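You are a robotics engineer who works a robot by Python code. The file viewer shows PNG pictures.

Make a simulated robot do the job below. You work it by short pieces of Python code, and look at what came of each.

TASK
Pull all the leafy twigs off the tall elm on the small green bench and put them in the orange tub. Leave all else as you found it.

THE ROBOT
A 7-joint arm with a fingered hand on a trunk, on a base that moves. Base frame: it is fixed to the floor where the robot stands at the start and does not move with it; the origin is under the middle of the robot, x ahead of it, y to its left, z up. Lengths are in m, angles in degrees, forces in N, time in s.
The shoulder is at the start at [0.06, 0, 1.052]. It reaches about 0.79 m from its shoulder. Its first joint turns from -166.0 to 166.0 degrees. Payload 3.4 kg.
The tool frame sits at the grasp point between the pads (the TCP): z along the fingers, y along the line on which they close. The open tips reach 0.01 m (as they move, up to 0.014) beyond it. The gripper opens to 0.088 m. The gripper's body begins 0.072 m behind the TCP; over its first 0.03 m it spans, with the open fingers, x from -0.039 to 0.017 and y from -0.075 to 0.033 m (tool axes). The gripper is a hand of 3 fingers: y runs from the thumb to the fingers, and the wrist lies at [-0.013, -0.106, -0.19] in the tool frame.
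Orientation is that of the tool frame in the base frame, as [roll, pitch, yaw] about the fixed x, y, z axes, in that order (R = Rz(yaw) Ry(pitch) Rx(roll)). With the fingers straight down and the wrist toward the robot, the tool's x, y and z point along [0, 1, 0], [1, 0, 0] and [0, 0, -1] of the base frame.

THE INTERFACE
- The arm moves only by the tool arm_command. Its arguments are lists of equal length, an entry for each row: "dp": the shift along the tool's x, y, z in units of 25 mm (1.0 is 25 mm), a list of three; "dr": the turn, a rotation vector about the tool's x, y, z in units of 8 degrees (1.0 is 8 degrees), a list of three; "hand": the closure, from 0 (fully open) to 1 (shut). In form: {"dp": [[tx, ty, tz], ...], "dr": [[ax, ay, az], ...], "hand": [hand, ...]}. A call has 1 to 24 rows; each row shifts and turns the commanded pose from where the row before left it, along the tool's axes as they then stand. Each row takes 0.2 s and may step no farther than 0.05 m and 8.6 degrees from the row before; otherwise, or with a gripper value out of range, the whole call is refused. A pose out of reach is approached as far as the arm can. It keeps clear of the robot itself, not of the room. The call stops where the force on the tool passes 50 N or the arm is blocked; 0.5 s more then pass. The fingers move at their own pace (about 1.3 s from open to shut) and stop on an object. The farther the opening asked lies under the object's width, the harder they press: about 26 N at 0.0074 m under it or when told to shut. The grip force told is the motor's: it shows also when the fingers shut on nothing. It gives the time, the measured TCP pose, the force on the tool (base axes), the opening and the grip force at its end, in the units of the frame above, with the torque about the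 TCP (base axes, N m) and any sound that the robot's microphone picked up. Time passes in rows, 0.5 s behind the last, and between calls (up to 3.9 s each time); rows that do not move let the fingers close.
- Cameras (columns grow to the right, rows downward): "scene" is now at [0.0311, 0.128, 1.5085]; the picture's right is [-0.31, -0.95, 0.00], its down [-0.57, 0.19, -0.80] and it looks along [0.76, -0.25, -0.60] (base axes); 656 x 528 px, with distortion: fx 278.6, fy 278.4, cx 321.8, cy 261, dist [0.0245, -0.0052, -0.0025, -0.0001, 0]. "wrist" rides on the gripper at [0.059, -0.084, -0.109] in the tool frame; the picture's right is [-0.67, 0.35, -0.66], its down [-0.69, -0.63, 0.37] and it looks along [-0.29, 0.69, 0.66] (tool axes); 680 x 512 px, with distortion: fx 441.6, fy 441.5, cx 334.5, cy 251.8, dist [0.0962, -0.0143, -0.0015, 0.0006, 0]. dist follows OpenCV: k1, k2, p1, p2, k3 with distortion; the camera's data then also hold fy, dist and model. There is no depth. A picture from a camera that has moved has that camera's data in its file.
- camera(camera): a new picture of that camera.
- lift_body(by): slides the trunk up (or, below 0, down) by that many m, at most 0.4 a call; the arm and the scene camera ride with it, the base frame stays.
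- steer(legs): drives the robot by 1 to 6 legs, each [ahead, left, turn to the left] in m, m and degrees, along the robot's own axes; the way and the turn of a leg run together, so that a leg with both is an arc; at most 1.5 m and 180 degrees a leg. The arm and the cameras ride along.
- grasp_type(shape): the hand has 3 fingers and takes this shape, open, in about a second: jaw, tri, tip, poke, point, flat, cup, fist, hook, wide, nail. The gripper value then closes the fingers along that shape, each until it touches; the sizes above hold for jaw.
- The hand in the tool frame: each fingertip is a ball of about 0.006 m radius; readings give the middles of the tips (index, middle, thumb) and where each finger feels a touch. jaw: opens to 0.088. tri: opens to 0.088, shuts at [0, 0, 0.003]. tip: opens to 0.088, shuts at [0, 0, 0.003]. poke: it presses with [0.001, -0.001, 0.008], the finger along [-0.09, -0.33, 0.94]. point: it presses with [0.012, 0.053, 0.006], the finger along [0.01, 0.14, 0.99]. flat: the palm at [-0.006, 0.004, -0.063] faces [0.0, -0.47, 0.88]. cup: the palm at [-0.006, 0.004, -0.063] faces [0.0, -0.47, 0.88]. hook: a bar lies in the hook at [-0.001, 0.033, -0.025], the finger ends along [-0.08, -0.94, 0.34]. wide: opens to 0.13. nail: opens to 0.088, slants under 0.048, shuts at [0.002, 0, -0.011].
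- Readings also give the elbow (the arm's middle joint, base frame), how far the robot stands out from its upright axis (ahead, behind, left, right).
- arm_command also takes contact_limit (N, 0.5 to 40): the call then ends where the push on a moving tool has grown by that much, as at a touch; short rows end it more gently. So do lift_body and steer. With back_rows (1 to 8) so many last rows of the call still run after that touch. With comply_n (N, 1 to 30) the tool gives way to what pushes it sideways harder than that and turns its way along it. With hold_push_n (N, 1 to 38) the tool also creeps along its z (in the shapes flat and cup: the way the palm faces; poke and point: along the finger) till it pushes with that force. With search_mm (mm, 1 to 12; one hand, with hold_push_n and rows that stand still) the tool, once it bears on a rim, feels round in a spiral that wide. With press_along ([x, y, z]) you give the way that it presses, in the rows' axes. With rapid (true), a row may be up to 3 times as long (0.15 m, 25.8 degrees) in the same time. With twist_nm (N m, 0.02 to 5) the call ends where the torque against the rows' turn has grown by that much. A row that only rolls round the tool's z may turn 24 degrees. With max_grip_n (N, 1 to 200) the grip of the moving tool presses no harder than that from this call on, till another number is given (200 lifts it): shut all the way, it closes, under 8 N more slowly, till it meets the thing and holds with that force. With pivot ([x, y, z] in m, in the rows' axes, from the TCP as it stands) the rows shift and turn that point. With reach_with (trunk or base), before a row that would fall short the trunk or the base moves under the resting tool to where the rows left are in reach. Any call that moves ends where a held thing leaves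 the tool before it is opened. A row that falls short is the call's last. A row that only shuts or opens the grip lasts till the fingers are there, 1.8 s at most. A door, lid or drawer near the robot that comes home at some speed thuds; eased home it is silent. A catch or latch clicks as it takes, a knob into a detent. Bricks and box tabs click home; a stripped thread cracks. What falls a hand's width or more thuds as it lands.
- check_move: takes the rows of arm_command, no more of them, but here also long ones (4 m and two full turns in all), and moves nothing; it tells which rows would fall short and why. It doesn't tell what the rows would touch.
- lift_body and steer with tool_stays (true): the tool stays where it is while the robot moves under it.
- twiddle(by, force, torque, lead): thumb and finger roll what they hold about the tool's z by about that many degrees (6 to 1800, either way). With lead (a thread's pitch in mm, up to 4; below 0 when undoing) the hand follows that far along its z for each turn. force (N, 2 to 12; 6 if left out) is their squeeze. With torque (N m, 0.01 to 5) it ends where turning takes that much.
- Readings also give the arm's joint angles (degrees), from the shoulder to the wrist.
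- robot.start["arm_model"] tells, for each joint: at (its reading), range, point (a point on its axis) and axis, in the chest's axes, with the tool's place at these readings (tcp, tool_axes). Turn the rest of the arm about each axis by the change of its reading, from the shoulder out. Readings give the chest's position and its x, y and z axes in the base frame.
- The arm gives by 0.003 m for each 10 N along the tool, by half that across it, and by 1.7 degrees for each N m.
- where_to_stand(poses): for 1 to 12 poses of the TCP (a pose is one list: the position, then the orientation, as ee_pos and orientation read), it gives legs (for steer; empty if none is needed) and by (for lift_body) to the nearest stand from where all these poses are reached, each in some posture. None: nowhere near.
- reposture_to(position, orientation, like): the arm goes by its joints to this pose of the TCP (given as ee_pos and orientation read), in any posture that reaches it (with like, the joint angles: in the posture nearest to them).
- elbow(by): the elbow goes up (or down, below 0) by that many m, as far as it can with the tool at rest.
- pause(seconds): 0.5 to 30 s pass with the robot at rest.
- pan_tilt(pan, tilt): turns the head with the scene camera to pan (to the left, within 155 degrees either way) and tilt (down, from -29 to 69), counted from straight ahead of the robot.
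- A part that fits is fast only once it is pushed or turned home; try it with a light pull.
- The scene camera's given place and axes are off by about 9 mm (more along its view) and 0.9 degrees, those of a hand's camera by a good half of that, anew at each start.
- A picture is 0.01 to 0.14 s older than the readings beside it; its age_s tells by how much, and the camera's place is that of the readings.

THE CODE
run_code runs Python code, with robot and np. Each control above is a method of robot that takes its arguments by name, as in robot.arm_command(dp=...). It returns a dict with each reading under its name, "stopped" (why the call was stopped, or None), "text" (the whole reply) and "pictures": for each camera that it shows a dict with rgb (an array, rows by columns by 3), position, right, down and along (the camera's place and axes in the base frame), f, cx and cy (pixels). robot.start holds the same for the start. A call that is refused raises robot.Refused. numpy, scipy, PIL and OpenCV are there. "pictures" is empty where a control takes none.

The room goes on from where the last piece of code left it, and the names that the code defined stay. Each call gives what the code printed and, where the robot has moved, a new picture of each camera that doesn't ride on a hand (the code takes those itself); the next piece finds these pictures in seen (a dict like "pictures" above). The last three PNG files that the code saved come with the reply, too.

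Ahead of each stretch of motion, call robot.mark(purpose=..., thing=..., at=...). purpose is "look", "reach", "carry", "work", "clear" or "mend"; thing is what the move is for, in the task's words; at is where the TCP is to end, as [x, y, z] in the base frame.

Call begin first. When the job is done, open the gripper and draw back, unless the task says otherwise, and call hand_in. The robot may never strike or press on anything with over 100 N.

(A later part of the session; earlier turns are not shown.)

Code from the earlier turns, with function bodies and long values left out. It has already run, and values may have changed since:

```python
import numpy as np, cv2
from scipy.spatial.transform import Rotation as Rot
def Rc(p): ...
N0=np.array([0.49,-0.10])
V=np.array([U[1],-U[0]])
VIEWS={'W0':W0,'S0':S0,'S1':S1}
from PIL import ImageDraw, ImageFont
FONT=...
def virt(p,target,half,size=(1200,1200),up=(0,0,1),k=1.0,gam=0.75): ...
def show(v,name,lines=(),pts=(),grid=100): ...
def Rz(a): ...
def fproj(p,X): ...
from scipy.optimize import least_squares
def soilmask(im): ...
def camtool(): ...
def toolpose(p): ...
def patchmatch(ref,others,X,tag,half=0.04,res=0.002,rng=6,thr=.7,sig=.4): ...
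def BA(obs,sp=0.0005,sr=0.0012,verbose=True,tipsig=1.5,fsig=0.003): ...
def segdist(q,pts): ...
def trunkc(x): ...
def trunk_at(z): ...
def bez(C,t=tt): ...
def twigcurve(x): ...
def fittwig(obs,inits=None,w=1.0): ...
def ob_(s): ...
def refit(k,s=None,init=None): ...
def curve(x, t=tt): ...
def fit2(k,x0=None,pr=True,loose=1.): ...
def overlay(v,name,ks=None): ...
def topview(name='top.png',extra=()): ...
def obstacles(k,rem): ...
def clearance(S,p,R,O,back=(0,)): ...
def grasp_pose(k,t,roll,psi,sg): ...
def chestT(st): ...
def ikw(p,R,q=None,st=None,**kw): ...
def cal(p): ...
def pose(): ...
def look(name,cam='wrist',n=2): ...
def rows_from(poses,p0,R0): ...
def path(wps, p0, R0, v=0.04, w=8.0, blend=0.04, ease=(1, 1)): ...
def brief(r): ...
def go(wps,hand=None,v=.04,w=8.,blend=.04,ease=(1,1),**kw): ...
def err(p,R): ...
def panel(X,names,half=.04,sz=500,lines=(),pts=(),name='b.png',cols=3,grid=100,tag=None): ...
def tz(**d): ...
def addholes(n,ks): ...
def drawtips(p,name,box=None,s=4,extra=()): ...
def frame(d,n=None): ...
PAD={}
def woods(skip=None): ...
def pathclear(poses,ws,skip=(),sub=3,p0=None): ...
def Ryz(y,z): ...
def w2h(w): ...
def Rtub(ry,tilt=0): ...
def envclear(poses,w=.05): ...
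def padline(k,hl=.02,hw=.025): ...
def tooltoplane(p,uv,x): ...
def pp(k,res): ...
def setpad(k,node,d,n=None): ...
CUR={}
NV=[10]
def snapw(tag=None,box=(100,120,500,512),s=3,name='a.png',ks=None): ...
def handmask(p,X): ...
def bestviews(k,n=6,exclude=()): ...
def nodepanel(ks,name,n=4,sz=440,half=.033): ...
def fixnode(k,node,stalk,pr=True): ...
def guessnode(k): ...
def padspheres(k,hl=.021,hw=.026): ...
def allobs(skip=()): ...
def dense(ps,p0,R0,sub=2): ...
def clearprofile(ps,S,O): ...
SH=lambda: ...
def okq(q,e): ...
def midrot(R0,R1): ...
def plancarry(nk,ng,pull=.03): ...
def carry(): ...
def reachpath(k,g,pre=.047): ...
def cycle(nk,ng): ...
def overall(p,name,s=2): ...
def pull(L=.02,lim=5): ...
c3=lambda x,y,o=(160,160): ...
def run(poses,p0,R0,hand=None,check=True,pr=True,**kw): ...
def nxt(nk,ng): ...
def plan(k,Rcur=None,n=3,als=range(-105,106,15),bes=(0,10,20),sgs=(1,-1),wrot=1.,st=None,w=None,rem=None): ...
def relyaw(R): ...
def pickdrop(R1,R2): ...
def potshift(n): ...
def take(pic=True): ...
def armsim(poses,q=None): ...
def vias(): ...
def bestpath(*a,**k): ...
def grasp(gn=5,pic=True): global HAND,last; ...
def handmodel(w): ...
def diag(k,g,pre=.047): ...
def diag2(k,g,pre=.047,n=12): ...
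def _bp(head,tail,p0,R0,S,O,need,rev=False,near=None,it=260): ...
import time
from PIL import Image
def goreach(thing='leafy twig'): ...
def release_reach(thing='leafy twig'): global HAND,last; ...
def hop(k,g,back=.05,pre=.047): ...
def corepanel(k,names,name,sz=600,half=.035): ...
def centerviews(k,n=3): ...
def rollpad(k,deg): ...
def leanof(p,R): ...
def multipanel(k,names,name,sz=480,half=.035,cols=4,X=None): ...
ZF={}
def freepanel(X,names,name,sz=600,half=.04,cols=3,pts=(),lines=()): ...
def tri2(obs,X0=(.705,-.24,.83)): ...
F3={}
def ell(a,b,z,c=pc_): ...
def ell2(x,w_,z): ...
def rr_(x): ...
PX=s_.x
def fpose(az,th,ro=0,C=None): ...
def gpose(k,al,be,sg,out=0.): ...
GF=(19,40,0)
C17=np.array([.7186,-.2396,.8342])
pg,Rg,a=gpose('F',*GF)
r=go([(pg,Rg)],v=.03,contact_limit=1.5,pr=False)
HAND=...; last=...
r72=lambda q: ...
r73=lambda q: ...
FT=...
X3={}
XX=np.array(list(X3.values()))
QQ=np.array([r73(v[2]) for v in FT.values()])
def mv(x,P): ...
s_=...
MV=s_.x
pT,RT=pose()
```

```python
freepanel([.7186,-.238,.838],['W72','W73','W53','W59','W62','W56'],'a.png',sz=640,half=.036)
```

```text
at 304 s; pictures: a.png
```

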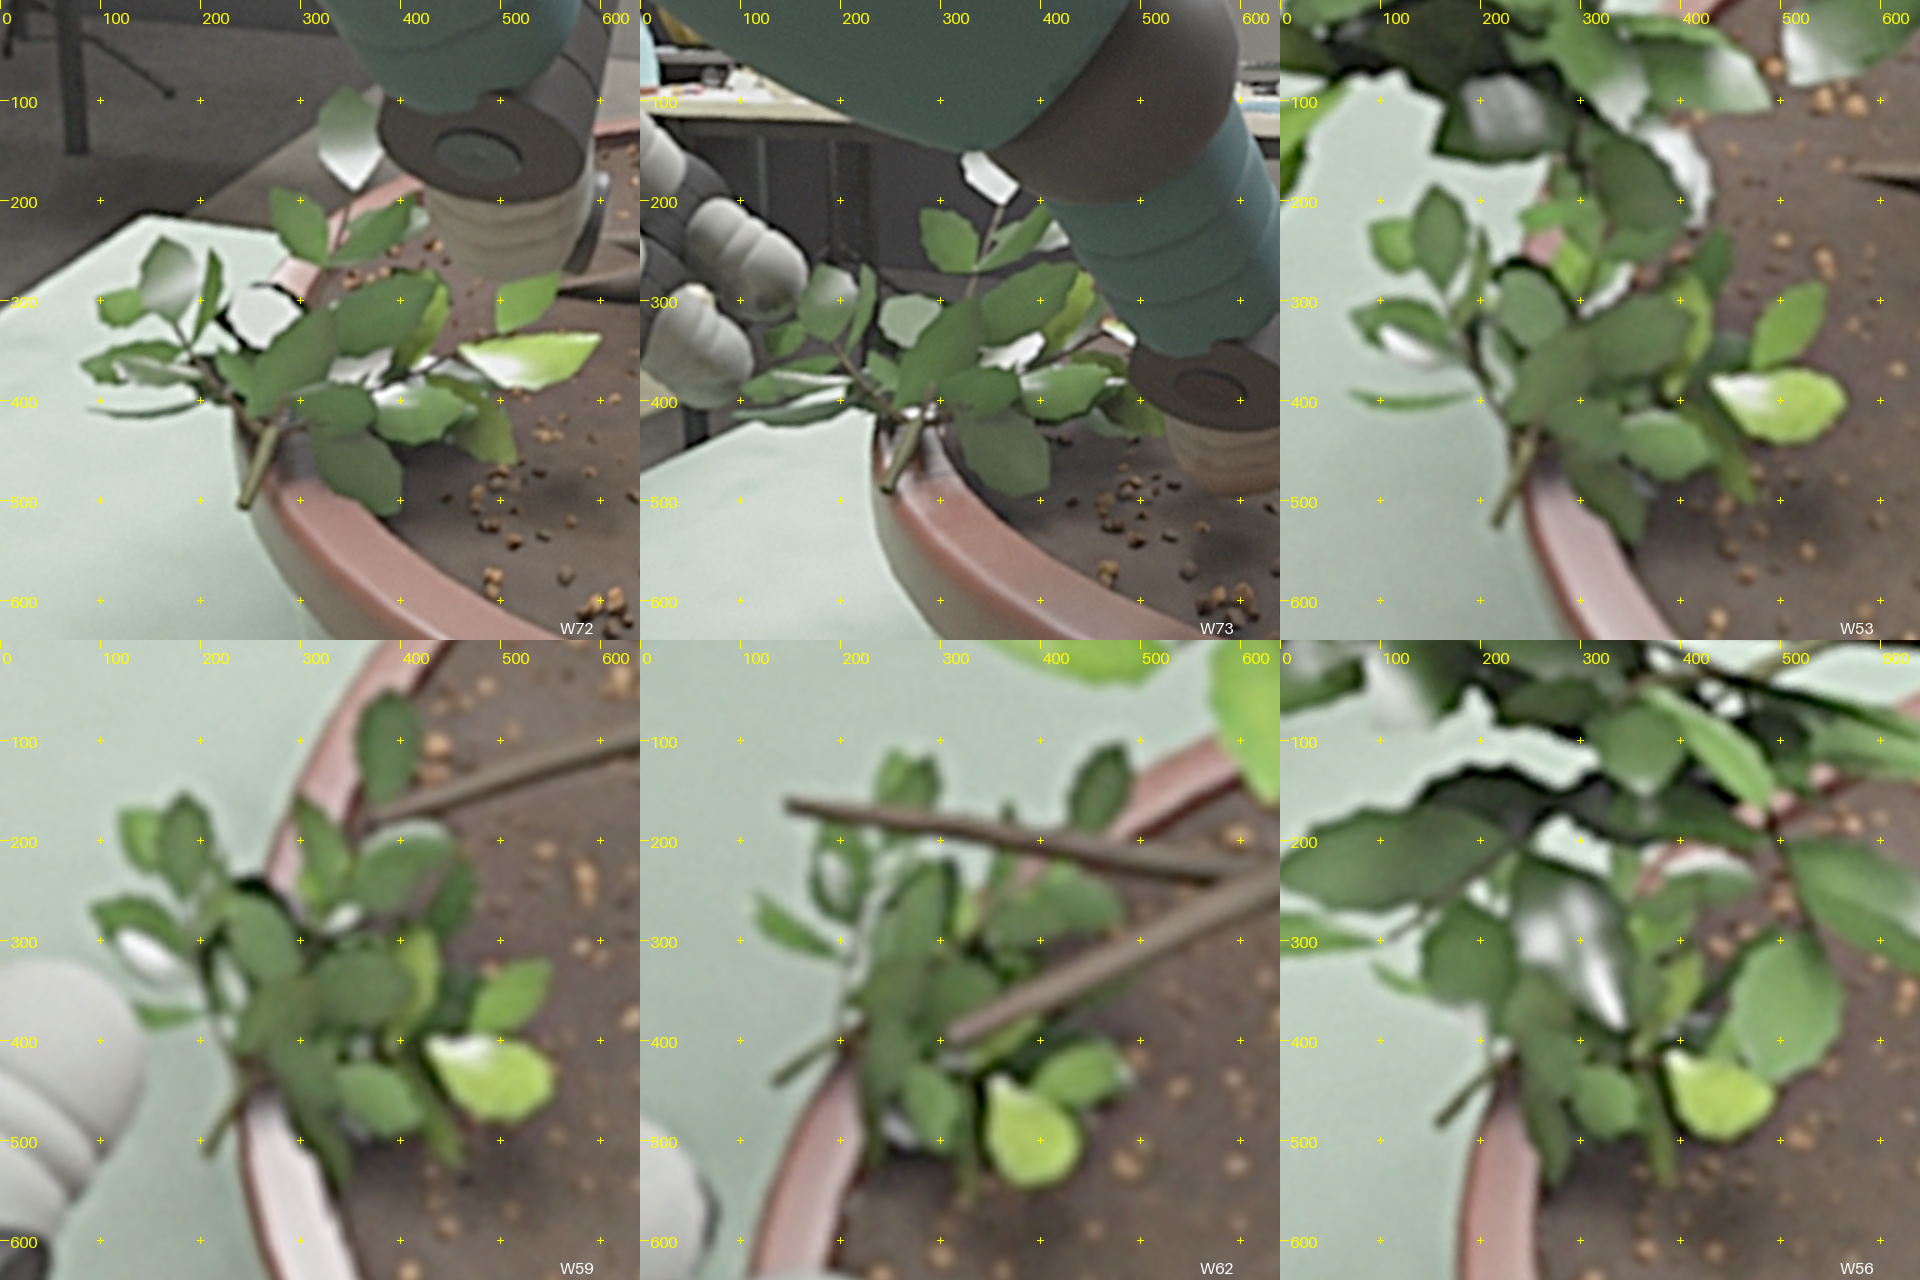

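```python
LT={'L1':{'W72':(85,410),'W73':(92,415),'W53':(70,395),'W62':(113,255)},
'L2':{'W72':(80,368),'W73':(102,385),'W53':(70,315),'W59':(90,270)},
'L3':{'W72':(100,297),'W73':(128,335),'W53':(92,225),'W59':(122,168),'W62':(252,110)},
'L4':{'W72':(163,237),'W73':(180,262),'W53':(155,185),'W59':(185,150),'W62':(285,118)},
'A':{'W72':(273,188),'W73':(283,208),'W59':(300,155),'W62':(368,162)},
'far':{'W72':(345,90),'W59':(395,48),'W62':(478,103)},
'G2':{'W72':(557,273),'W53':(540,283),'W59':(550,322),'W62':(478,418)},
'Y':{'W72':(602,338),'W53':(565,403),'W59':(552,448),'W62':(420,538),'W56':(492,470)},
'LR':{'W72':(515,462),'W73':(520,435),'W53':(472,500),'W59':(460,522),'W62':(328,560),'W56':(388,545)},
'D':{'W72':(397,515),'W73':(408,490),'W53':(355,540),'W59':(343,548),'W62':(235,530),'W56':(272,545)},
'stalk':{'W72':(244,508),'W73':(247,490),'W53':(217,525),'W59':(205,515),'W62':(132,443),'W56':(157,485)},
'round':{'W72':(420,272),'W73':(425,263),'W53':(415,310),'W59':(410,335)}}
HP={}
for n_,o_ in LT.items():
    HP[n_],e_=tri2(o_); print(n_,HP[n_].round(4),round(e_),'tool before',((HP[n_]-pT)@RT*1e3).round(1),'now',((mv(MV,HP[n_])-pT)@RT*1e3).round(1),'z now %.4f'%mv(MV,HP[n_])[2])
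```

```text
L1 [ 0.7055 -0.262   0.8289] 15 tool before [14.5 19.7 -4.4] now [ 9.4 18.7  3. ] z now 0.8265
L2 [ 0.6935 -0.2548  0.8277] 12 tool before [ 7.1 28.8  3.4] now [ 2.7 28.1 11.2] z now 0.8246
L3 [ 0.6856 -0.247   0.8321] 10 tool before [-3.4 33.7  6.5] now [-7.2 34.  14.1] z now 0.8287
L4 [ 0.6935 -0.2425  0.8419] 9 tool before [-11.   24.8   0. ] now [-15.5  26.5   6.8] z now 0.8397
A [ 0.7043 -0.2331  0.8488] 3 tool before [-19.5  11.5  -1.8] now [-25.4  14.4   3.6] z now 0.8485
far [ 0.7032 -0.2209  0.859 ] 6 tool before [-35.3   8.6  -1.8] now [-41.3  13.5   2.7] z now 0.8594
G2 [ 0.7348 -0.219   0.8448] 11 tool before [-19.7 -21.9   3.7] now [-29.7 -19.    6.6] z now 0.8490
Y [ 0.7475 -0.2253  0.8418] 10 tool before [-10.  -31.9  -0.5] now [-21.  -29.7   2.1] z now 0.8468
LR [ 0.7459 -0.2354  0.8311] 15 tool before [  3.8 -27.2   1.9] now [ -6.9 -26.9   5.4] z now 0.8352
D [ 0.7404 -0.2465  0.8265] 27 tool before [ 13.4 -18.4  -0.2] now [  3.8 -19.2   4.3] z now 0.8292
stalk [ 0.7295 -0.258   0.8263] 27 tool before [19.1 -4.4 -4.9] now [11.3 -5.6  1. ] z now 0.8269
round [ 0.7294 -0.2327  0.8456] 5 tool before [-11.6 -12.4  -4.2] now [-20.2 -10.   -0.2] z now 0.8480
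at 304 s; pictures: none, as the robot has not moved
```

```python
from scipy.spatial import ConvexHull
HV=mv(MV,np.array(list(HP.values())+[X3['pale'],F3['mid'],X3['thin'],X3['node']]))
hull=ConvexHull(HV); print(hull.vertices, hull.volume)
# dense surface samples for distances
pts=[]
for sx in hull.simplices:
    A_,B_,C_=HV[sx]; n_=int(max(np.linalg.norm(A_-B_),np.linalg.norm(A_-C_),np.linalg.norm(B_-C_))/.0006)+1
    pts+=[A_+(B_-A_)*i/n_+(C_-A_)*j/n_ for i in range(n_+1) for j in range(n_+1-i)]
from scipy.spatial import cKDTree
HS=np.array(pts); KT=cKDTree(HS); print(len(HS),HV.mean(0))
for t_ in last['fingertips']: print(KT.query(pT+RT@np.array(t_))[0]*1e3-6)
Image.fromarray(np.hstack([np.array(show(v_,None,[],[('',h_,'red') for h_ in HV],grid=100)) for v_ in [ (lambda v:(v.update(R=Rc(v)),v)[1])(virt(VIEWS['W75'],HV.mean(0),.04,size=(900,900),k=1.2,gam=.7))]])).save('a.png')
```

```text
[ 0  1  2  3  5  6  7  8  9 10 11] 1.2168227052894923e-05
53526 [ 0.7141 -0.2323  0.8377]
-0.4720211673435335
-2.307669384854492
0.07798584306121459
at 304 s; pictures: a.png
```

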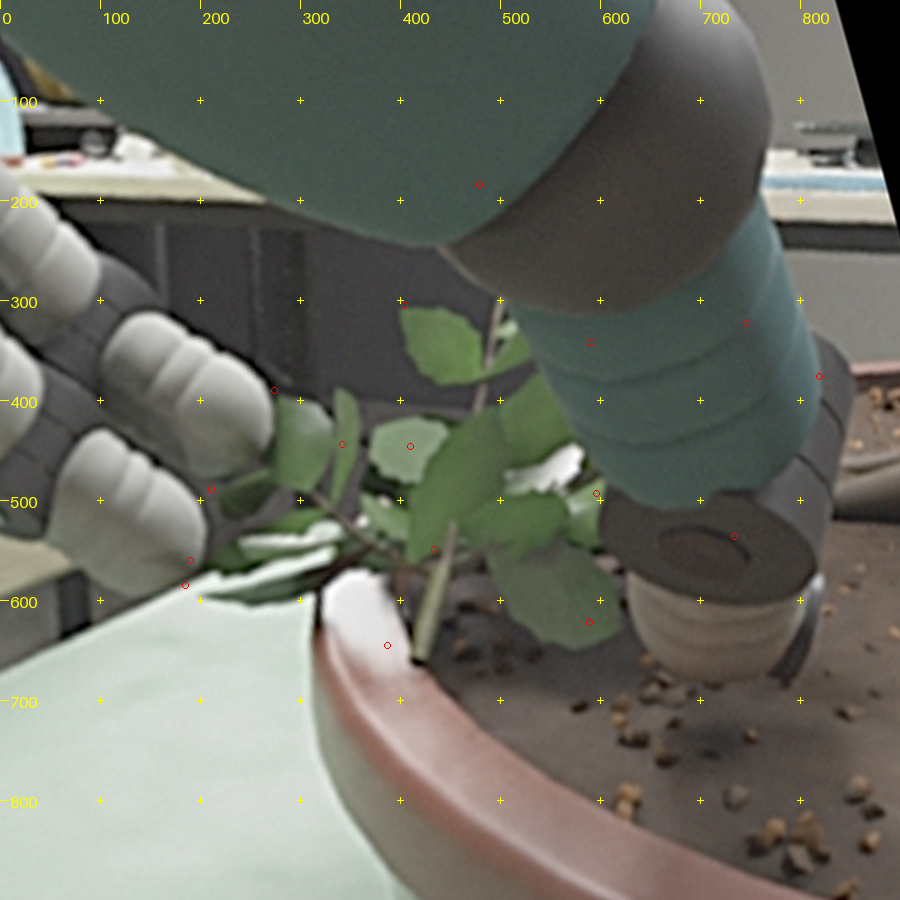

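```python
v75=virt(VIEWS['W75'],HV.mean(0),.04,size=(900,900),k=1.2,gam=.7); v75['R']=Rc(v75)
for n_,o_ in LT.items():
    HP[n_]=least_squares(lambda X:np.concatenate([(fproj(ZF[n],X)[0]-q)*(3 if n in('W72','W73') else 1) for n,q in o_.items()]),HP[n_],x_scale=.001).x
O75={'stalk':(418,660),'D':(622,638),'L1':(195,595),'L2':(207,562),'L3':(215,492),'L4':(280,398),'A':(402,308)}
PP=np.array([HP[n] for n in O75]); QQ2=np.array(list(O75.values()),float)
s_=least_squares(lambda x:np.r_[(fproj(v75,mv(x,PP))-QQ2).ravel()/7,x[:2]/.01,x[2]/.0015,x[3:5]/.1,x[5]/.3],MV,x_scale=[.001]*3+[.05]*3); MV=s_.x; print((MV[:3]*1e3).round(1),np.degrees(MV[3:]).round(1),np.abs(s_.fun).max())
HV=mv(MV,np.array(list(HP.values())+[X3['pale'],F3['mid'],X3['thin'],X3['node']])); hull=ConvexHull(HV)
for n_,h_ in zip(HP,HV): print(n_,h_.round(4),((h_-pT)@RT*1e3).round(1))
pts=[]
for sx in hull.simplices:
    A_,B_,C_=HV[sx]; n_=int(max(np.linalg.norm(A_-B_),np.linalg.norm(A_-C_),np.linalg.norm(B_-C_))/.0005)+1
    pts+=[A_+(B_-A_)*i/n_+(C_-A_)*j/n_ for i in range(n_+1) for j in range(n_+1-i)]
HS=np.array(pts); KT=cKDTree(HS); print([round(KT.query(pT+RT@np.array(t_))[0]*1e3-6,1) for t_ in last['fingertips']])
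import matplotlib; matplotlib.use('Agg'); import matplotlib.pyplot as plt
fig,ax=plt.subplots(1,1,figsize=(10,10))
for sx,eq in zip(hull.simplices,hull.equations): ax.plot(*HV[np.r_[sx,sx[0]]][:,:2].T,color='g' if eq[2]>0 else 'm',lw=1,ls='-' if eq[2]>0 else '--')
for n_,h_ in zip(HP,HV): ax.text(h_[0],h_[1],'%s %.0f'%(n_,h_[2]*1e3))
ax.plot(*ell2(PX,0,0)[:,:2].T,'r'); ax.plot(*ell2(PX,.008,0)[:,:2].T,'r')
for t_ in last['fingertips']: c_=pT+RT@np.array(t_); ax.add_patch(plt.Circle(c_[:2],.006,fill=False)); ax.text(c_[0],c_[1],'%.0f'%(c_[2]*1e3))
w_=woods(); m_=w_[:,2]<.98; ax.scatter(w_[m_,0],w_[m_,1],c=w_[m_,2],s=8); ax.set_xlim(.65,.79); ax.set_ylim(-.29,-.15); ax.set_aspect(1); ax.grid(); fig.savefig('a.png',dpi=100)
```

```text
[-2.9  8.8  0.2] [ 5.2 -4.6  4.5] 1.323568521087712
L1 [ 0.7038 -0.252   0.8252] [ 9.2 18.1  4.9]
L2 [ 0.6914 -0.2459  0.824 ] [ 2.5 27.8 12.1]
L3 [ 0.683  -0.2392  0.8284] [-7.2 33.6 14.6]
L4 [ 0.6903 -0.2356  0.8395] [-15.2  25.6   6.8]
A [ 0.6998 -0.2268  0.8482] [-24.9  13.8   3.5]
far [ 0.6969 -0.2154  0.859 ] [-40.7  12.8   2.8]
G2 [ 0.7299 -0.2093  0.8473] [-29.5 -20.3   8.7]
Y [ 0.7431 -0.2152  0.8458] [-21.1 -31.    3.5]
LR [ 0.7435 -0.2243  0.8343] [ -6.9 -28.5   6.7]
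D [ 0.7392 -0.2345  0.828 ] [  3.4 -21.    6.1]
stalk [ 0.7286 -0.2461  0.8253] [11.  -7.2  3.3]
round [ 0.7248 -0.224   0.8472] [-20.1 -10.9   0.8]
[0.9, -1.5, -0.6]
Traceback (most recent call last):
  File "code139", line 14, in <module>
    import matplotlib; matplotlib.use('Agg'); import matplotlib.pyplot as plt
    ^^^^^^^^^^^^^^^^^
ModuleNotFoundError: No module named 'matplotlib'
at 304 s; pictures: none, as the robot has not moved
```

```python
def plot2(name,tips=()):
    im=Image.new('RGB',(1120,1120),'white'); dr_=ImageDraw.Draw(im); f_=lambda P:[((x-.65)*8000,(-.15-y)*8000) for x,y in np.atleast_2d(P)[:,:2]]
    for sx,eq in zip(hull.simplices,hull.equations): dr_.line(f_(HV[np.r_[sx,sx[0]]]),fill='green' if eq[2]>0 else 'violet',width=2 if eq[2]>0 else 1)
    for n_,h_ in zip(HP,HV): dr_.text(f_(h_)[0],'%s %.0f'%(n_,h_[2]*1e3),fill='black',font=FONT)
    for w_ in(0,.008): dr_.line(f_(ell2(PX,w_,0)),fill='red')
    for c_,col in tips: x,y=f_(c_)[0]; dr_.ellipse([x-48,y-48,x+48,y+48],outline=col); dr_.text((x-12,y-8),'%.0f'%(c_[2]*1e3),fill=col,font=FONT)
    for w_ in woods():
        if .87<w_[2]<.98: x,y=f_(w_)[0]; dr_.ellipse([x-3,y-3,x+3,y+3],fill='brown')
    im.save(name)
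# signed distance grid of the hull
G0=HV.min(0)-.03; GS=.001; gn=np.ceil((HV.max(0)+.03-G0)/GS).astype(int)+1
GP=np.stack(np.meshgrid(*[G0[i]+GS*np.arange(gn[i]) for i in range(3)],indexing='ij'),-1).reshape(-1,3)
dist_,idx_=KT.query(GP,workers=-1); ins=(GP@hull.equations[:,:3].T+hull.equations[:,3]).max(1)<0; dist_[ins]*=-1; SDF=dist_.reshape(gn)
from scipy.ndimage import map_coordinates
def sdf(P): return map_coordinates(SDF,((P.reshape(-1,3)-G0)/GS).T,order=1,mode='nearest').reshape(P.shape[:-1])
HH=np.arange(.048,.008,-.0008); H_=[.006,.019,.0275,.05]; dip=np.interp(HH,H_,[.0145,.024,.029,.043]); ip_=np.interp(HH,H_,[.017,.029,.035,.044]); fr=np.array([0,.25,.5,.75,1.])
DG=[];DR=[]
for x0,x1,y1,sg,z1,r1 in((.005,.007,dip,1,-.013,.0075),(-.009,-.011,dip,1,-.013,.0075),(0,0,ip_,-1,-.017,.008)):
    A_=np.c_[np.full(len(HH),x0),sg*HH,np.full(len(HH),.003)]; B_=np.c_[np.full(len(HH),x1),sg*y1,np.full(len(HH),z1)]
    DG.append(A_[:,None]*(1-fr)[None,:,None]+B_[:,None]*fr[None,:,None]); DR.append(.006+(r1-.006)*fr)
DG=np.array(DG); DR=np.array(DR)
def contacts(p,R):
    P=DG@R.T+p; d=sdf(P)-DR[:,None,:]; m=d.min(2); out=[]
    for i in range(3):
        j=np.argmax(m[i]<0)
        if m[i,j]>=0 or j==0: out.append(None); continue
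        c=P[i,j,d[i,j].argmin()]; e=np.eye(3)*.0008; n=sdf(c+e)-sdf(c-e); n/=np.linalg.norm(n); out.append((c-n*DR[i,d[i,j].argmin()],-n,HH[j],P[i,j,0]))
    return out
ang=lambda a,b:np.degrees(np.arccos(np.clip(a@b/np.linalg.norm(a)/np.linalg.norm(b),-1,1)))
def qual(p,R):
    I,M,Th=contacts(p,R)
    if Th is None or (I is None and M is None): return 90
    if I is None or M is None: F=I or M; l=F[0]-Th[0]; return max(ang(l,Th[1]),ang(-l,F[1]))+10
    best=90
    for la in(0,.25,.5,.75,1):
        c=I[0]*la+M[0]*(1-la); n=I[1]*la+M[1]*(1-la); l=c-Th[0]; best=min(best,max(ang(l,Th[1]),ang(-l,n))+(8 if la in(0,1) else 0))
    return max(best,min(ang(Th[0]-I[0],I[1]),ang(Th[0]-M[0],M[1]))-10)
print('failed pinch',qual(pT,RT))
plot2('a.png',[(pT+RT@np.array(t_),'blue') for t_ in last['fingertips']])
```

```text
failed pinch 51.84289952782931
at 304 s; pictures: a.png
```

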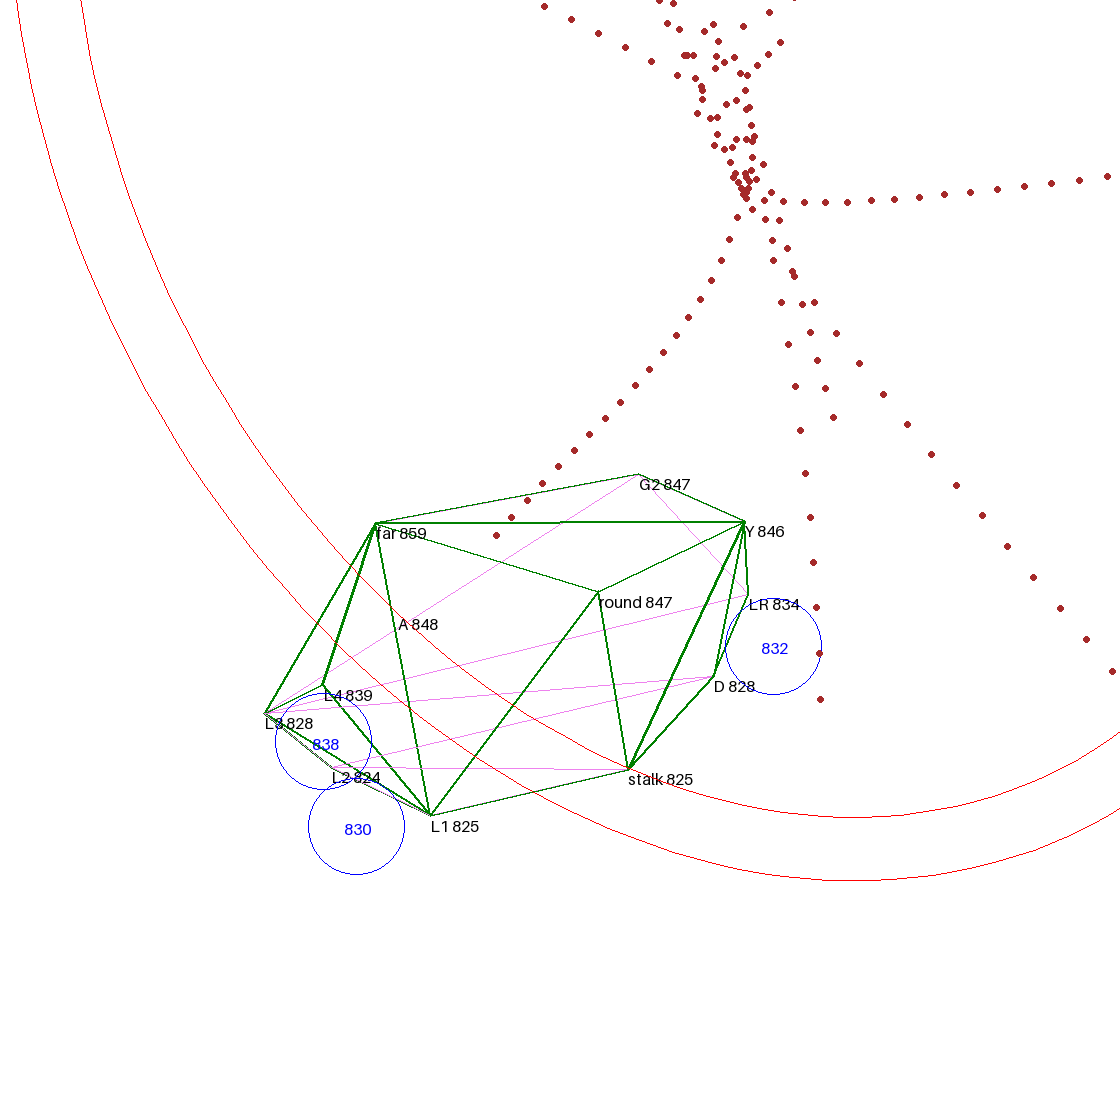

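```python
WD=woods(); WD=WD[(WD[:,2]<1.08)]
def potclear(S,p,R):
    X=S[:,:3]@R.T+p; c_,s_=np.cos(PX[4]),np.sin(PX[4]); d=X[:,:2]-PX[:2]; a=d[:,0]*c_+d[:,1]*s_; b=-d[:,0]*s_+d[:,1]*c_
    k=np.sqrt((a/PX[2])**2+(b/PX[3])**2); ro=(k-1)*k/np.sqrt((a/PX[2]**2)**2+(b/PX[3]**2)**2); dz=X[:,2]-.824
    return (np.where((ro>0)&(dz>0),np.hypot(ro,dz),np.maximum(ro,dz))-S[:,3]).min()
PERT=np.array([[0,0,0]]+[v for i in range(3) for v in(np.eye(3)[i]*.0025,-np.eye(3)[i]*.0025)])
def evalg(p,R,full=False):
    cs=contacts(p,R)
    if cs[2] is None or (cs[0] is None and cs[1] is None): return 300
    q0=qual(p,R)
    if q0>45 and not full: return 150+q0
    hf=max(c[2] for c in cs[:2] if c is not None); ht=cs[2][2]; wc=hf+ht-.012; wo=min(.085,2*max(hf,ht)-.012+.012)
    qs=[qual(p+e,R) for e in PERT]; So=handmodel(wo); Sc=handmodel(max(wc-.004,0))
    cw=clearprofile([(p-R[:,2]*t,R) for t in(0,.015,.03)],So,WD).min(); cp=min(potclear(So,p,R),potclear(Sc,p,R))
    ch=min((sdf(So[:,:3]@R.T+p-R[:,2]*t)-So[:,3]).min() for t in(0,.006,.012,.02))
    X=So[:,:3]@R.T+p; uv_=np.c_[(X[:,:2]-N0)@np.array([np.cos(np.radians(27.5)),np.sin(np.radians(27.5))]),(X[:,:2]-N0)@V]
    dv=.385-uv_[:,1]; dz=X[:,2]-.822; ct=(np.where((dv>0)&(dz>0),np.hypot(dv,dz),np.maximum(dv,dz))-So[:,3]).min(); cb=(X[:,2]-So[:,3]-.757).min()
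    rot=np.degrees(Rot.from_matrix(RT.T@R).magnitude()); le,D=leanof(p,R)
    J=.5*np.mean(qs)+.5*max(qs)+3000*max(0,.011-cw)+6000*max(0,.002-cp)+3000*max(0,.002-ch)+2000*max(0,.015-min(ct,cb))+rot*.06+abs(hf-ht)*600+1000*max(0,D-.55 if D==D else .1)
    if full: return dict(J=round(J,1),q=np.round(qs),wood=round(cw*1e3),pot=round(cp*1e3,1),hull=round(ch*1e3,1),tub=round(ct*1e3),rot=round(rot),wc=round(wc,3),wo=round(wo,3),hf=[None if c is None else round(c[2],4) for c in cs],yaw=round(relyaw(R)),z=R[:,2].round(2),y=R[:,1].round(2))
    return J
rng=np.random.default_rng(0); cand=[]; t0=time.time(); HC=HV[hull.vertices].mean(0)
while time.time()-t0<40:
    az=rng.uniform(-180,180); tl=rng.uniform(10,60); ta=np.radians(rng.uniform(200,360))
    back=np.array([np.sin(np.radians(tl))*np.cos(ta),np.sin(np.radians(tl))*np.sin(ta),np.cos(np.radians(tl))]); y=np.array([np.cos(np.radians(az)),np.sin(np.radians(az)),0]); y-=back*(y@back); y/=np.linalg.norm(y); R=Ryz(y,-back)
    p=HC+R@np.array([rng.normal()*.006,rng.normal()*.003,rng.uniform(-.003,.008)]); J=evalg(p,R)
    if J<150: cand.append((J,p,R))
cand.sort(key=lambda a:a[0]); print(len(cand))
seeds=[]
for c in cand:
    if all(np.degrees(Rot.from_matrix(c[2].T@s[2]).magnitude())>25 for s in seeds): seeds.append(c)
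    if len(seeds)>=7: break
for c in seeds: print(c[1].round(4),evalg(c[1],c[2],True))
```

```text
2961
[ 0.7156 -0.2242  0.8389] {'J': np.float64(23.8), 'q': array([15., 15., 15., 26., 16., 17., 22.]), 'wood': 14, 'pot': np.float64(3.9), 'hull': np.float64(4.3), 'tub': 29, 'rot': 20, 'wc': np.float64(0.056), 'wo': np.float64(0.069), 'hf': [np.float64(0.0344), np.float64(0.0288), np.float64(0.0336)], 'yaw': -31, 'z': array([-0.05,  0.66, -0.75]), 'y': array([-1.  ,  0.01,  0.07])}
[ 0.714  -0.2272  0.8364] {'J': np.float64(29.7), 'q': array([29., 26., 25., 29., 22., 27., 20.]), 'wood': 18, 'pot': np.float64(9.0), 'hull': np.float64(5.4), 'tub': 22, 'rot': 16, 'wc': np.float64(0.064), 'wo': np.float64(0.078), 'hf': [np.float64(0.0392), np.float64(0.032), np.float64(0.0368)], 'yaw': -7, 'z': array([-0.25,  0.77, -0.59]), 'y': array([-0.91, -0.4 , -0.12])}
[ 0.7012 -0.2292  0.8333] {'J': np.float64(38.2), 'q': array([30., 26., 24., 26., 31., 21., 27.]), 'wood': 15, 'pot': np.float64(2.1), 'hull': np.float64(4.7), 'tub': 107, 'rot': 54, 'wc': np.float64(0.045), 'wo': np.float64(0.067), 'hf': [np.float64(0.0232), np.float64(0.0224), np.float64(0.0336)], 'yaw': 24, 'z': array([-0.03,  0.77, -0.64]), 'y': array([-0.42, -0.59, -0.69])}
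[ 0.7023 -0.2369  0.8346] {'J': np.float64(38.8), 'q': array([ 6., 19.,  8., 17.,  9., 18., 29.]), 'wood': 13, 'pot': np.float64(5.5), 'hull': np.float64(3.2), 'tub': 51, 'rot': 88, 'wc': np.float64(0.049), 'wo': np.float64(0.075), 'hf': [np.float64(0.0288), np.float64(0.0376), np.float64(0.0232)], 'yaw': -99, 'z': array([-0.19,  0.42, -0.89]), 'y': array([-0.33,  0.82,  0.46])}
[ 0.7157 -0.2328  0.8388] {'J': np.float64(43.1), 'q': array([39., 36., 41., 28., 43., 42., 28.]), 'wood': 11, 'pot': np.float64(6.2), 'hull': np.float64(4.9), 'tub': 61, 'rot': 42, 'wc': np.float64(0.054), 'wo': np.float64(0.067), 'hf': [np.float64(0.0328), np.float64(0.0296), np.float64(0.0336)], 'yaw': 14, 'z': array([-0.42,  0.75, -0.51]), 'y': array([-0.64, -0.64, -0.43])}
[ 0.7143 -0.2253  0.8334] {'J': np.float64(44.1), 'q': array([19., 23., 17., 29., 30., 14., 36.]), 'wood': 8, 'pot': np.float64(1.7), 'hull': np.float64(3.0), 'tub': 86, 'rot': 24, 'wc': np.float64(0.067), 'wo': np.float64(0.082), 'hf': [np.float64(0.0408), np.float64(0.032), np.float64(0.0384)], 'yaw': -15, 'z': array([ 0.17,  0.61, -0.78]), 'y': array([-0.89, -0.25, -0.39])}
[ 0.7135 -0.2325  0.8303] {'J': np.float64(53.5), 'q': array([41., 42., 41., 40., 41., 40., 38.]), 'wood': 10, 'pot': np.float64(3.4), 'hull': np.float64(3.9), 'tub': 129, 'rot': 51, 'wc': np.float64(0.055), 'wo': np.float64(0.077), 'hf': [np.float64(0.024), np.float64(0.0288), np.float64(0.0384)], 'yaw': 12, 'z': array([ 0.37,  0.53, -0.76]), 'y': array([-0.56, -0.53, -0.64])}
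at 304 s; pictures: none, as the robot has not moved
```

```python
PERT=np.array([[0,0,0]]+[v for i in range(3) for v in(np.eye(3)[i]*.003,-np.eye(3)[i]*.003)]+[np.array(v)*.002 for v in((0,1,1),(0,1,-1),(0,-1,1),(0,-1,-1))])
best=[]
for J,p_,R_ in seeds[:2]:
    J=evalg(p_,R_); t0=time.time()
    while time.time()-t0<18:
        sc=rng.choice([.3,1]); p2=p_+rng.normal(size=3)*.0015*sc; R2=Rot.from_rotvec(rng.normal(size=3)*.06*sc).as_matrix()@R_; J2=evalg(p2,R2)
        if J2<J: J,p_,R_=J2,p2,R2
    best.append((J,p_,R_)); print(p_.round(4),evalg(p_,R_,True))
best.sort(key=lambda a:a[0]); _,PG,RG=best[0]
cs=contacts(PG,RG); print([(((c[0]-PG)@RG*1e3).round(1),(c[1]@RG).round(2)) for c in cs])
plot2('a.png',[(c[3],'blue') for c in cs])
```

```text
[ 0.7156 -0.2232  0.84  ] {'J': np.float64(17.4), 'q': array([16., 16., 16., 16., 12., 12., 17., 17., 15., 17., 11.]), 'wood': 15, 'pot': np.float64(3.4), 'hull': np.float64(4.6), 'tub': 21, 'rot': 21, 'wc': np.float64(0.055), 'wo': np.float64(0.067), 'hf': [np.float64(0.0336), np.float64(0.0288), np.float64(0.0336)], 'yaw': -32, 'z': array([-0.07,  0.68, -0.73]), 'y': array([-0.99,  0.01,  0.11])}
[ 0.7121 -0.2285  0.8312] {'J': np.float64(18.6), 'q': array([17., 18., 16., 15., 15., 19., 15., 17., 15., 14., 19.]), 'wood': 16, 'pot': np.float64(3.2), 'hull': np.float64(4.4), 'tub': 29, 'rot': 12, 'wc': np.float64(0.063), 'wo': np.float64(0.075), 'hf': [np.float64(0.0376), np.float64(0.0296), np.float64(0.0376)], 'yaw': -20, 'z': array([-0.05,  0.72, -0.69]), 'y': array([-0.98, -0.18, -0.11])}
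[(array([ 7.2, 26.9, -2.8]), array([ 0.18, -0.93,  0.33])), (array([-8.2, 22.8, -5.6]), array([ 0.26, -0.96, -0.09])), (array([  1. , -28. ,   1.1]), array([ 0.16,  0.94, -0.31]))]
at 304 s; pictures: a.png
```

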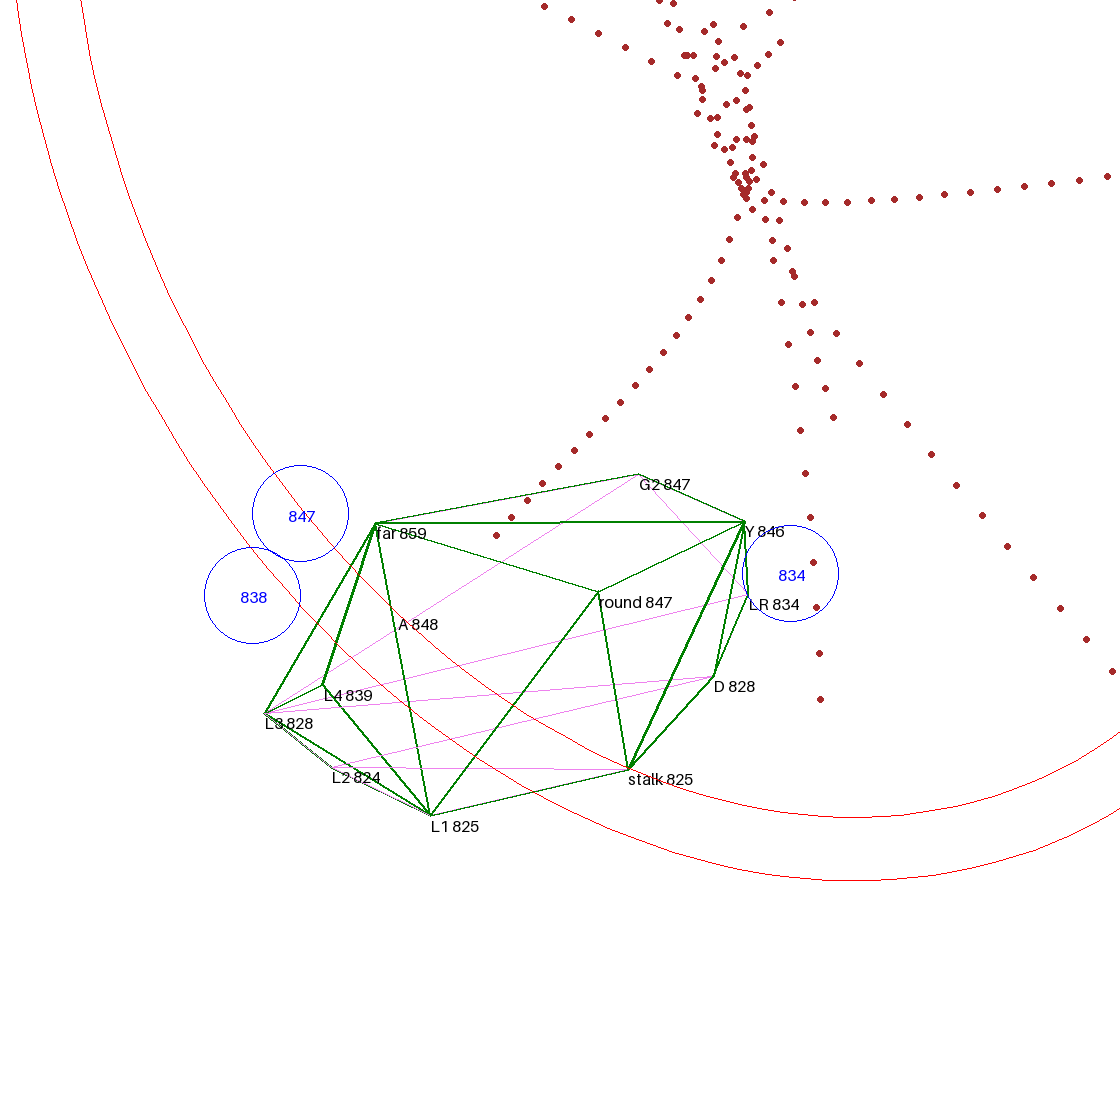

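```python
for wo in(.072,.078):
  for lift in(0,.01,.02):
    S_=handmodel(wo); wps=([((pT+PG)/2-RG[:,2]*lift,None,.02)] if lift else [])+[(PG,RG)]; ps=path(wps,pT,RT,v=.012,w=6); dd=dense(ps,pT,RT)
    print(wo,lift,len(ps),'hull %.1f'%(1e3*min((sdf(S_[:,:3]@R.T+p)-S_[:,3]).min() for p,R in dd)),'pot %.1f'%(1e3*min(potclear(S_,p,R) for p,R in dd)),'wood %.0f'%(1e3*clearprofile(dd,S_,WD).min()),envclear(dd,wo),armsim(ps))
print(w2h(.072),w2h(.078),HAND)
```

```text
0.072 0 6 hull 3.1 pot 2.7 wood 15 {'wall': 183, 'rim': 22, 'floor': 64} {'arm_tree': 51, 'arm_wall': 123, 'ikerr': np.float64(0.0001), 'j4': (83, 94), 'j6': (35, 53), 'j7': 79, 'lean': 61}
0.072 0.01 6 hull 6.2 pot 3.1 wood 15 {'wall': 183, 'rim': 22, 'floor': 65} {'arm_tree': 52, 'arm_wall': 123, 'ikerr': np.float64(0.0002), 'j4': (83, 94), 'j6': (35, 53), 'j7': 79, 'lean': 61}
0.072 0.02 6 hull 6.4 pot 3.1 wood 15 {'wall': 183, 'rim': 22, 'floor': 65} {'arm_tree': 54, 'arm_wall': 123, 'ikerr': np.float64(0.0001), 'j4': (83, 94), 'j6': (36, 53), 'j7': 79, 'lean': 61}
0.078 0 6 hull 5.7 pot 2.7 wood 15 {'wall': 183, 'rim': 22, 'floor': 64} {'arm_tree': 51, 'arm_wall': 123, 'ikerr': np.float64(0.0001), 'j4': (83, 94), 'j6': (35, 53), 'j7': 79, 'lean': 61}
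0.078 0.01 6 hull 8.4 pot 2.8 wood 15 {'wall': 183, 'rim': 22, 'floor': 65} {'arm_tree': 52, 'arm_wall': 123, 'ikerr': np.float64(0.0002), 'j4': (83, 94), 'j6': (35, 53), 'j7': 79, 'lean': 61}
0.078 0.02 6 hull 8.7 pot 2.8 wood 15 {'wall': 183, 'rim': 22, 'floor': 65} {'arm_tree': 54, 'arm_wall': 123, 'ikerr': np.float64(0.0001), 'j4': (83, 94), 'j6': (36, 53), 'j7': 79, 'lean': 61}
0.15789473684210542 0.08771929824561409 1.0
at 304 s; pictures: none, as the robot has not moved
```

```python
robot.mark(purpose='mend',thing='leafy twig that fell on the pot rim',at=PG.tolist())
last=robot.arm_command(dp=[[0,0,0]],dr=[[0,0,0]],hand=[w2h(.073)]); HAND=w2h(.073); print({k:last.get(k) for k in('t','grip_width','touch','stopped')})
pc,Rc_=pose()
r=go([((pc+PG)/2-RG[:,2]*.01,None,.02),(PG,RG)],v=.012,w=6,contact_limit=1.8,pr=False); print(err(PG,RG),{k:r.get(k) for k in('t','stopped','touch','heard','wrist_force','grip_width')})
def snaph(name='a.png'):
    n='W%d'%NV[0]; NV[0]+=1; p=look(n); ex=[(HV[np.r_[sx,sx[0]]],'red' if eq[2]>0 else 'magenta') for sx,eq in zip(hull.simplices,hull.equations)]; drawtips(p,name,(180,160,480,512),3,ex); print(n)
snaph()
```

```text
{'t': 305.1, 'grip_width': 0.0773, 'touch': None, 'stopped': None}
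(array([ 0.9, -1.6, -0.2]), array([-0.1,  0. ,  0.2])) {'t': 307.0, 'stopped': None, 'touch': None, 'heard': None, 'wrist_force': [-0.2, 0.2, -0.1], 'grip_width': 0.0775}
W76
at 307 s; pictures: scene, a.png
```

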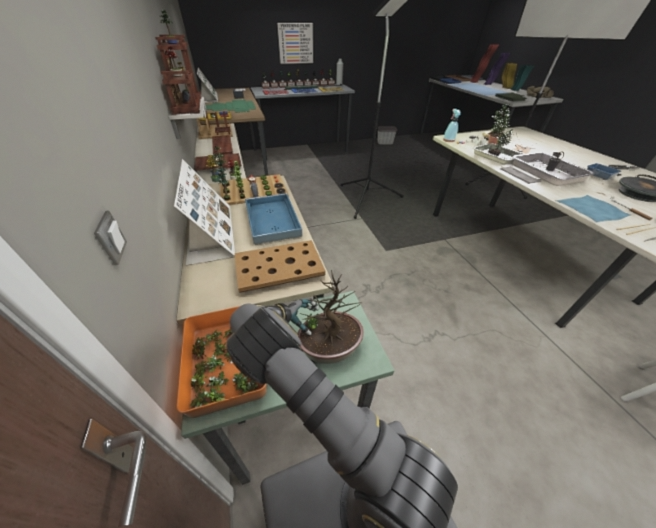

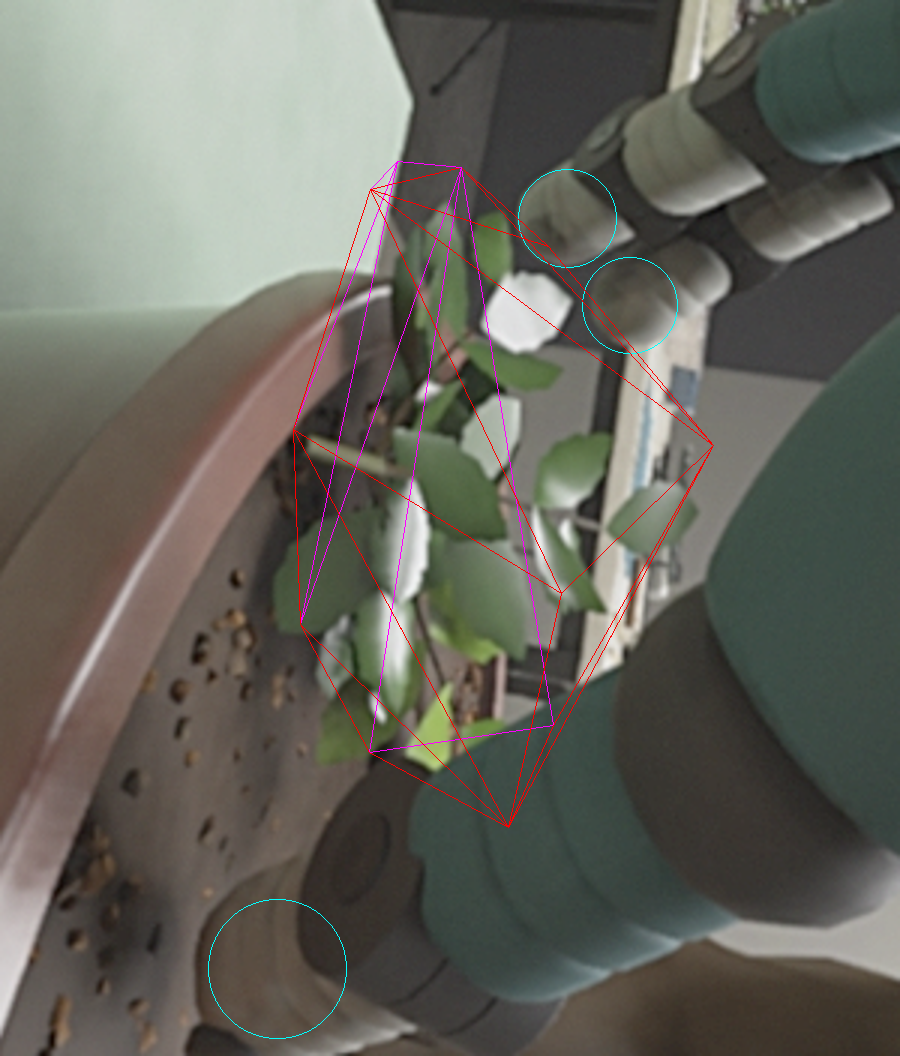

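```python
r76=lambda q:np.array(q)/3+[180,160]-1/3
O76={'stalk':(303,443),'D':(285,632),'LR':(320,763),'L1':(408,218),'L2':(445,203),'L3':(497,212),'L4':(572,297),'A':(612,437),'far':(697,510),'round':(523,657)}
PP=np.array([HP[n] for n in O76]); QQ2=np.array([r76(q) for q in O76.values()]); ALLP=np.array(list(HP.values())+[X3['pale'],F3['mid'],X3['thin'],X3['node']]); z0=ALLP[:,2].min()
s_=least_squares(lambda x:np.r_[(fproj(VIEWS['W76'],mv(x,PP))-QQ2).ravel()/3,(x[:2]-MV[:2])/.006,(mv(x,ALLP)[:,2].min()-.8235)/.002,x[3:5]/.2,x[5]/.3],MV,x_scale=[.001]*3+[.05]*3); MV2=s_.x; print((MV2[:3]*1e3).round(1),np.degrees(MV2[3:]).round(1),np.abs(s_.fun).max())
def sethull(x):
    global HV,hull,HS,KT,G0,SDF
    HV=mv(x,ALLP); hull=ConvexHull(HV); pts=[]
    for sx in hull.simplices:
        A_,B_,C_=HV[sx]; n_=int(max(np.linalg.norm(A_-B_),np.linalg.norm(A_-C_),np.linalg.norm(B_-C_))/.0006)+1
        pts+=[A_+(B_-A_)*i/n_+(C_-A_)*j/n_ for i in range(n_+1) for j in range(n_+1-i)]
    HS=np.array(pts); KT=cKDTree(HS); G0=HV.min(0)-.03; gn=np.ceil((HV.max(0)+.03-G0)/GS).astype(int)+1
    GP=np.stack(np.meshgrid(*[G0[i]+GS*np.arange(gn[i]) for i in range(3)],indexing='ij'),-1).reshape(-1,3)
    d=KT.query(GP,workers=-1)[0]; d[(GP@hull.equations[:,:3].T+hull.equations[:,3]).max(1)<0]*=-1; SDF=d.reshape(gn)
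sethull(MV2); pT,RT=pose()
for n_,h_ in zip(HP,HV): print(n_,h_.round(4),((h_-pT)@RT*1e3).round(1))
print(evalg(pT,RT,True)); cs=contacts(pT,RT); print([(((c[0]-pT)@RT*1e3).round(1),(c[1]@RT).round(2)) for c in cs if c])
drawtips(VIEWS['W76'],'a.png',(180,160,480,512),3,[(HV[np.r_[sx,sx[0]]],'red' if eq[2]>0 else 'magenta') for sx,eq in zip(hull.simplices,hull.equations)])
plot2('b.png',[(c[3],'blue') for c in cs if c])
```

```text
[-2.9 14.2 -0.6] [-1.4  2.2  2.5] 1.7851183712821808
L1 [ 0.7022 -0.247   0.8284] [25.5 13.2 -6.7]
L2 [ 0.6899 -0.2406  0.8278] [22.3 25.4 -1. ]
L3 [ 0.6823 -0.2331  0.8323] [14.5 33.6  1.5]
L4 [ 0.6909 -0.2286  0.842 ] [ 3.8 26.3 -3.1]
A [ 0.7015 -0.2191  0.8486] [-8.5 16.6 -2.2]
far [ 0.7003 -0.2065  0.8581] [-24.   19.1  -0.5]
G2 [ 0.7318 -0.2031  0.8421] [-18.5 -13.9  11.1]
Y [ 0.7446 -0.2097  0.8399] [-13.4 -27.    7.3]
LR [ 0.7434 -0.2201  0.8296] [  1.3 -27.2   7.8]
D [ 0.7381 -0.2308  0.8251] [ 12.6 -22.6   4.1]
stalk [ 0.7269 -0.2422  0.825 ] [ 22.  -11.7  -2.8]
round [ 0.7264 -0.2175  0.8444] [-9.  -8.5  0.1]
{'J': np.float64(60.9), 'q': array([56., 56., 56., 36., 57., 63., 34., 57., 28., 63., 53.]), 'wood': 16, 'pot': np.float64(2.1), 'hull': np.float64(4.7), 'tub': 20, 'rot': 0, 'wc': np.float64(0.055), 'wo': np.float64(0.074), 'hf': [np.float64(0.0368), np.float64(0.0312), np.float64(0.0304)], 'yaw': -32, 'z': array([-0.07,  0.68, -0.73]), 'y': array([-0.99,  0.01,  0.12])}
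[(array([ 7.5, 30.7,  1.2]), array([ 0.32, -0.88,  0.34])), (array([-7.4, 25.4,  0.3]), array([ 0.34, -0.92,  0.21])), (array([ -0.1, -26.5,   7.6]), array([-0.01,  0.65,  0.76]))]
at 307 s; pictures: a.png, b.png
```

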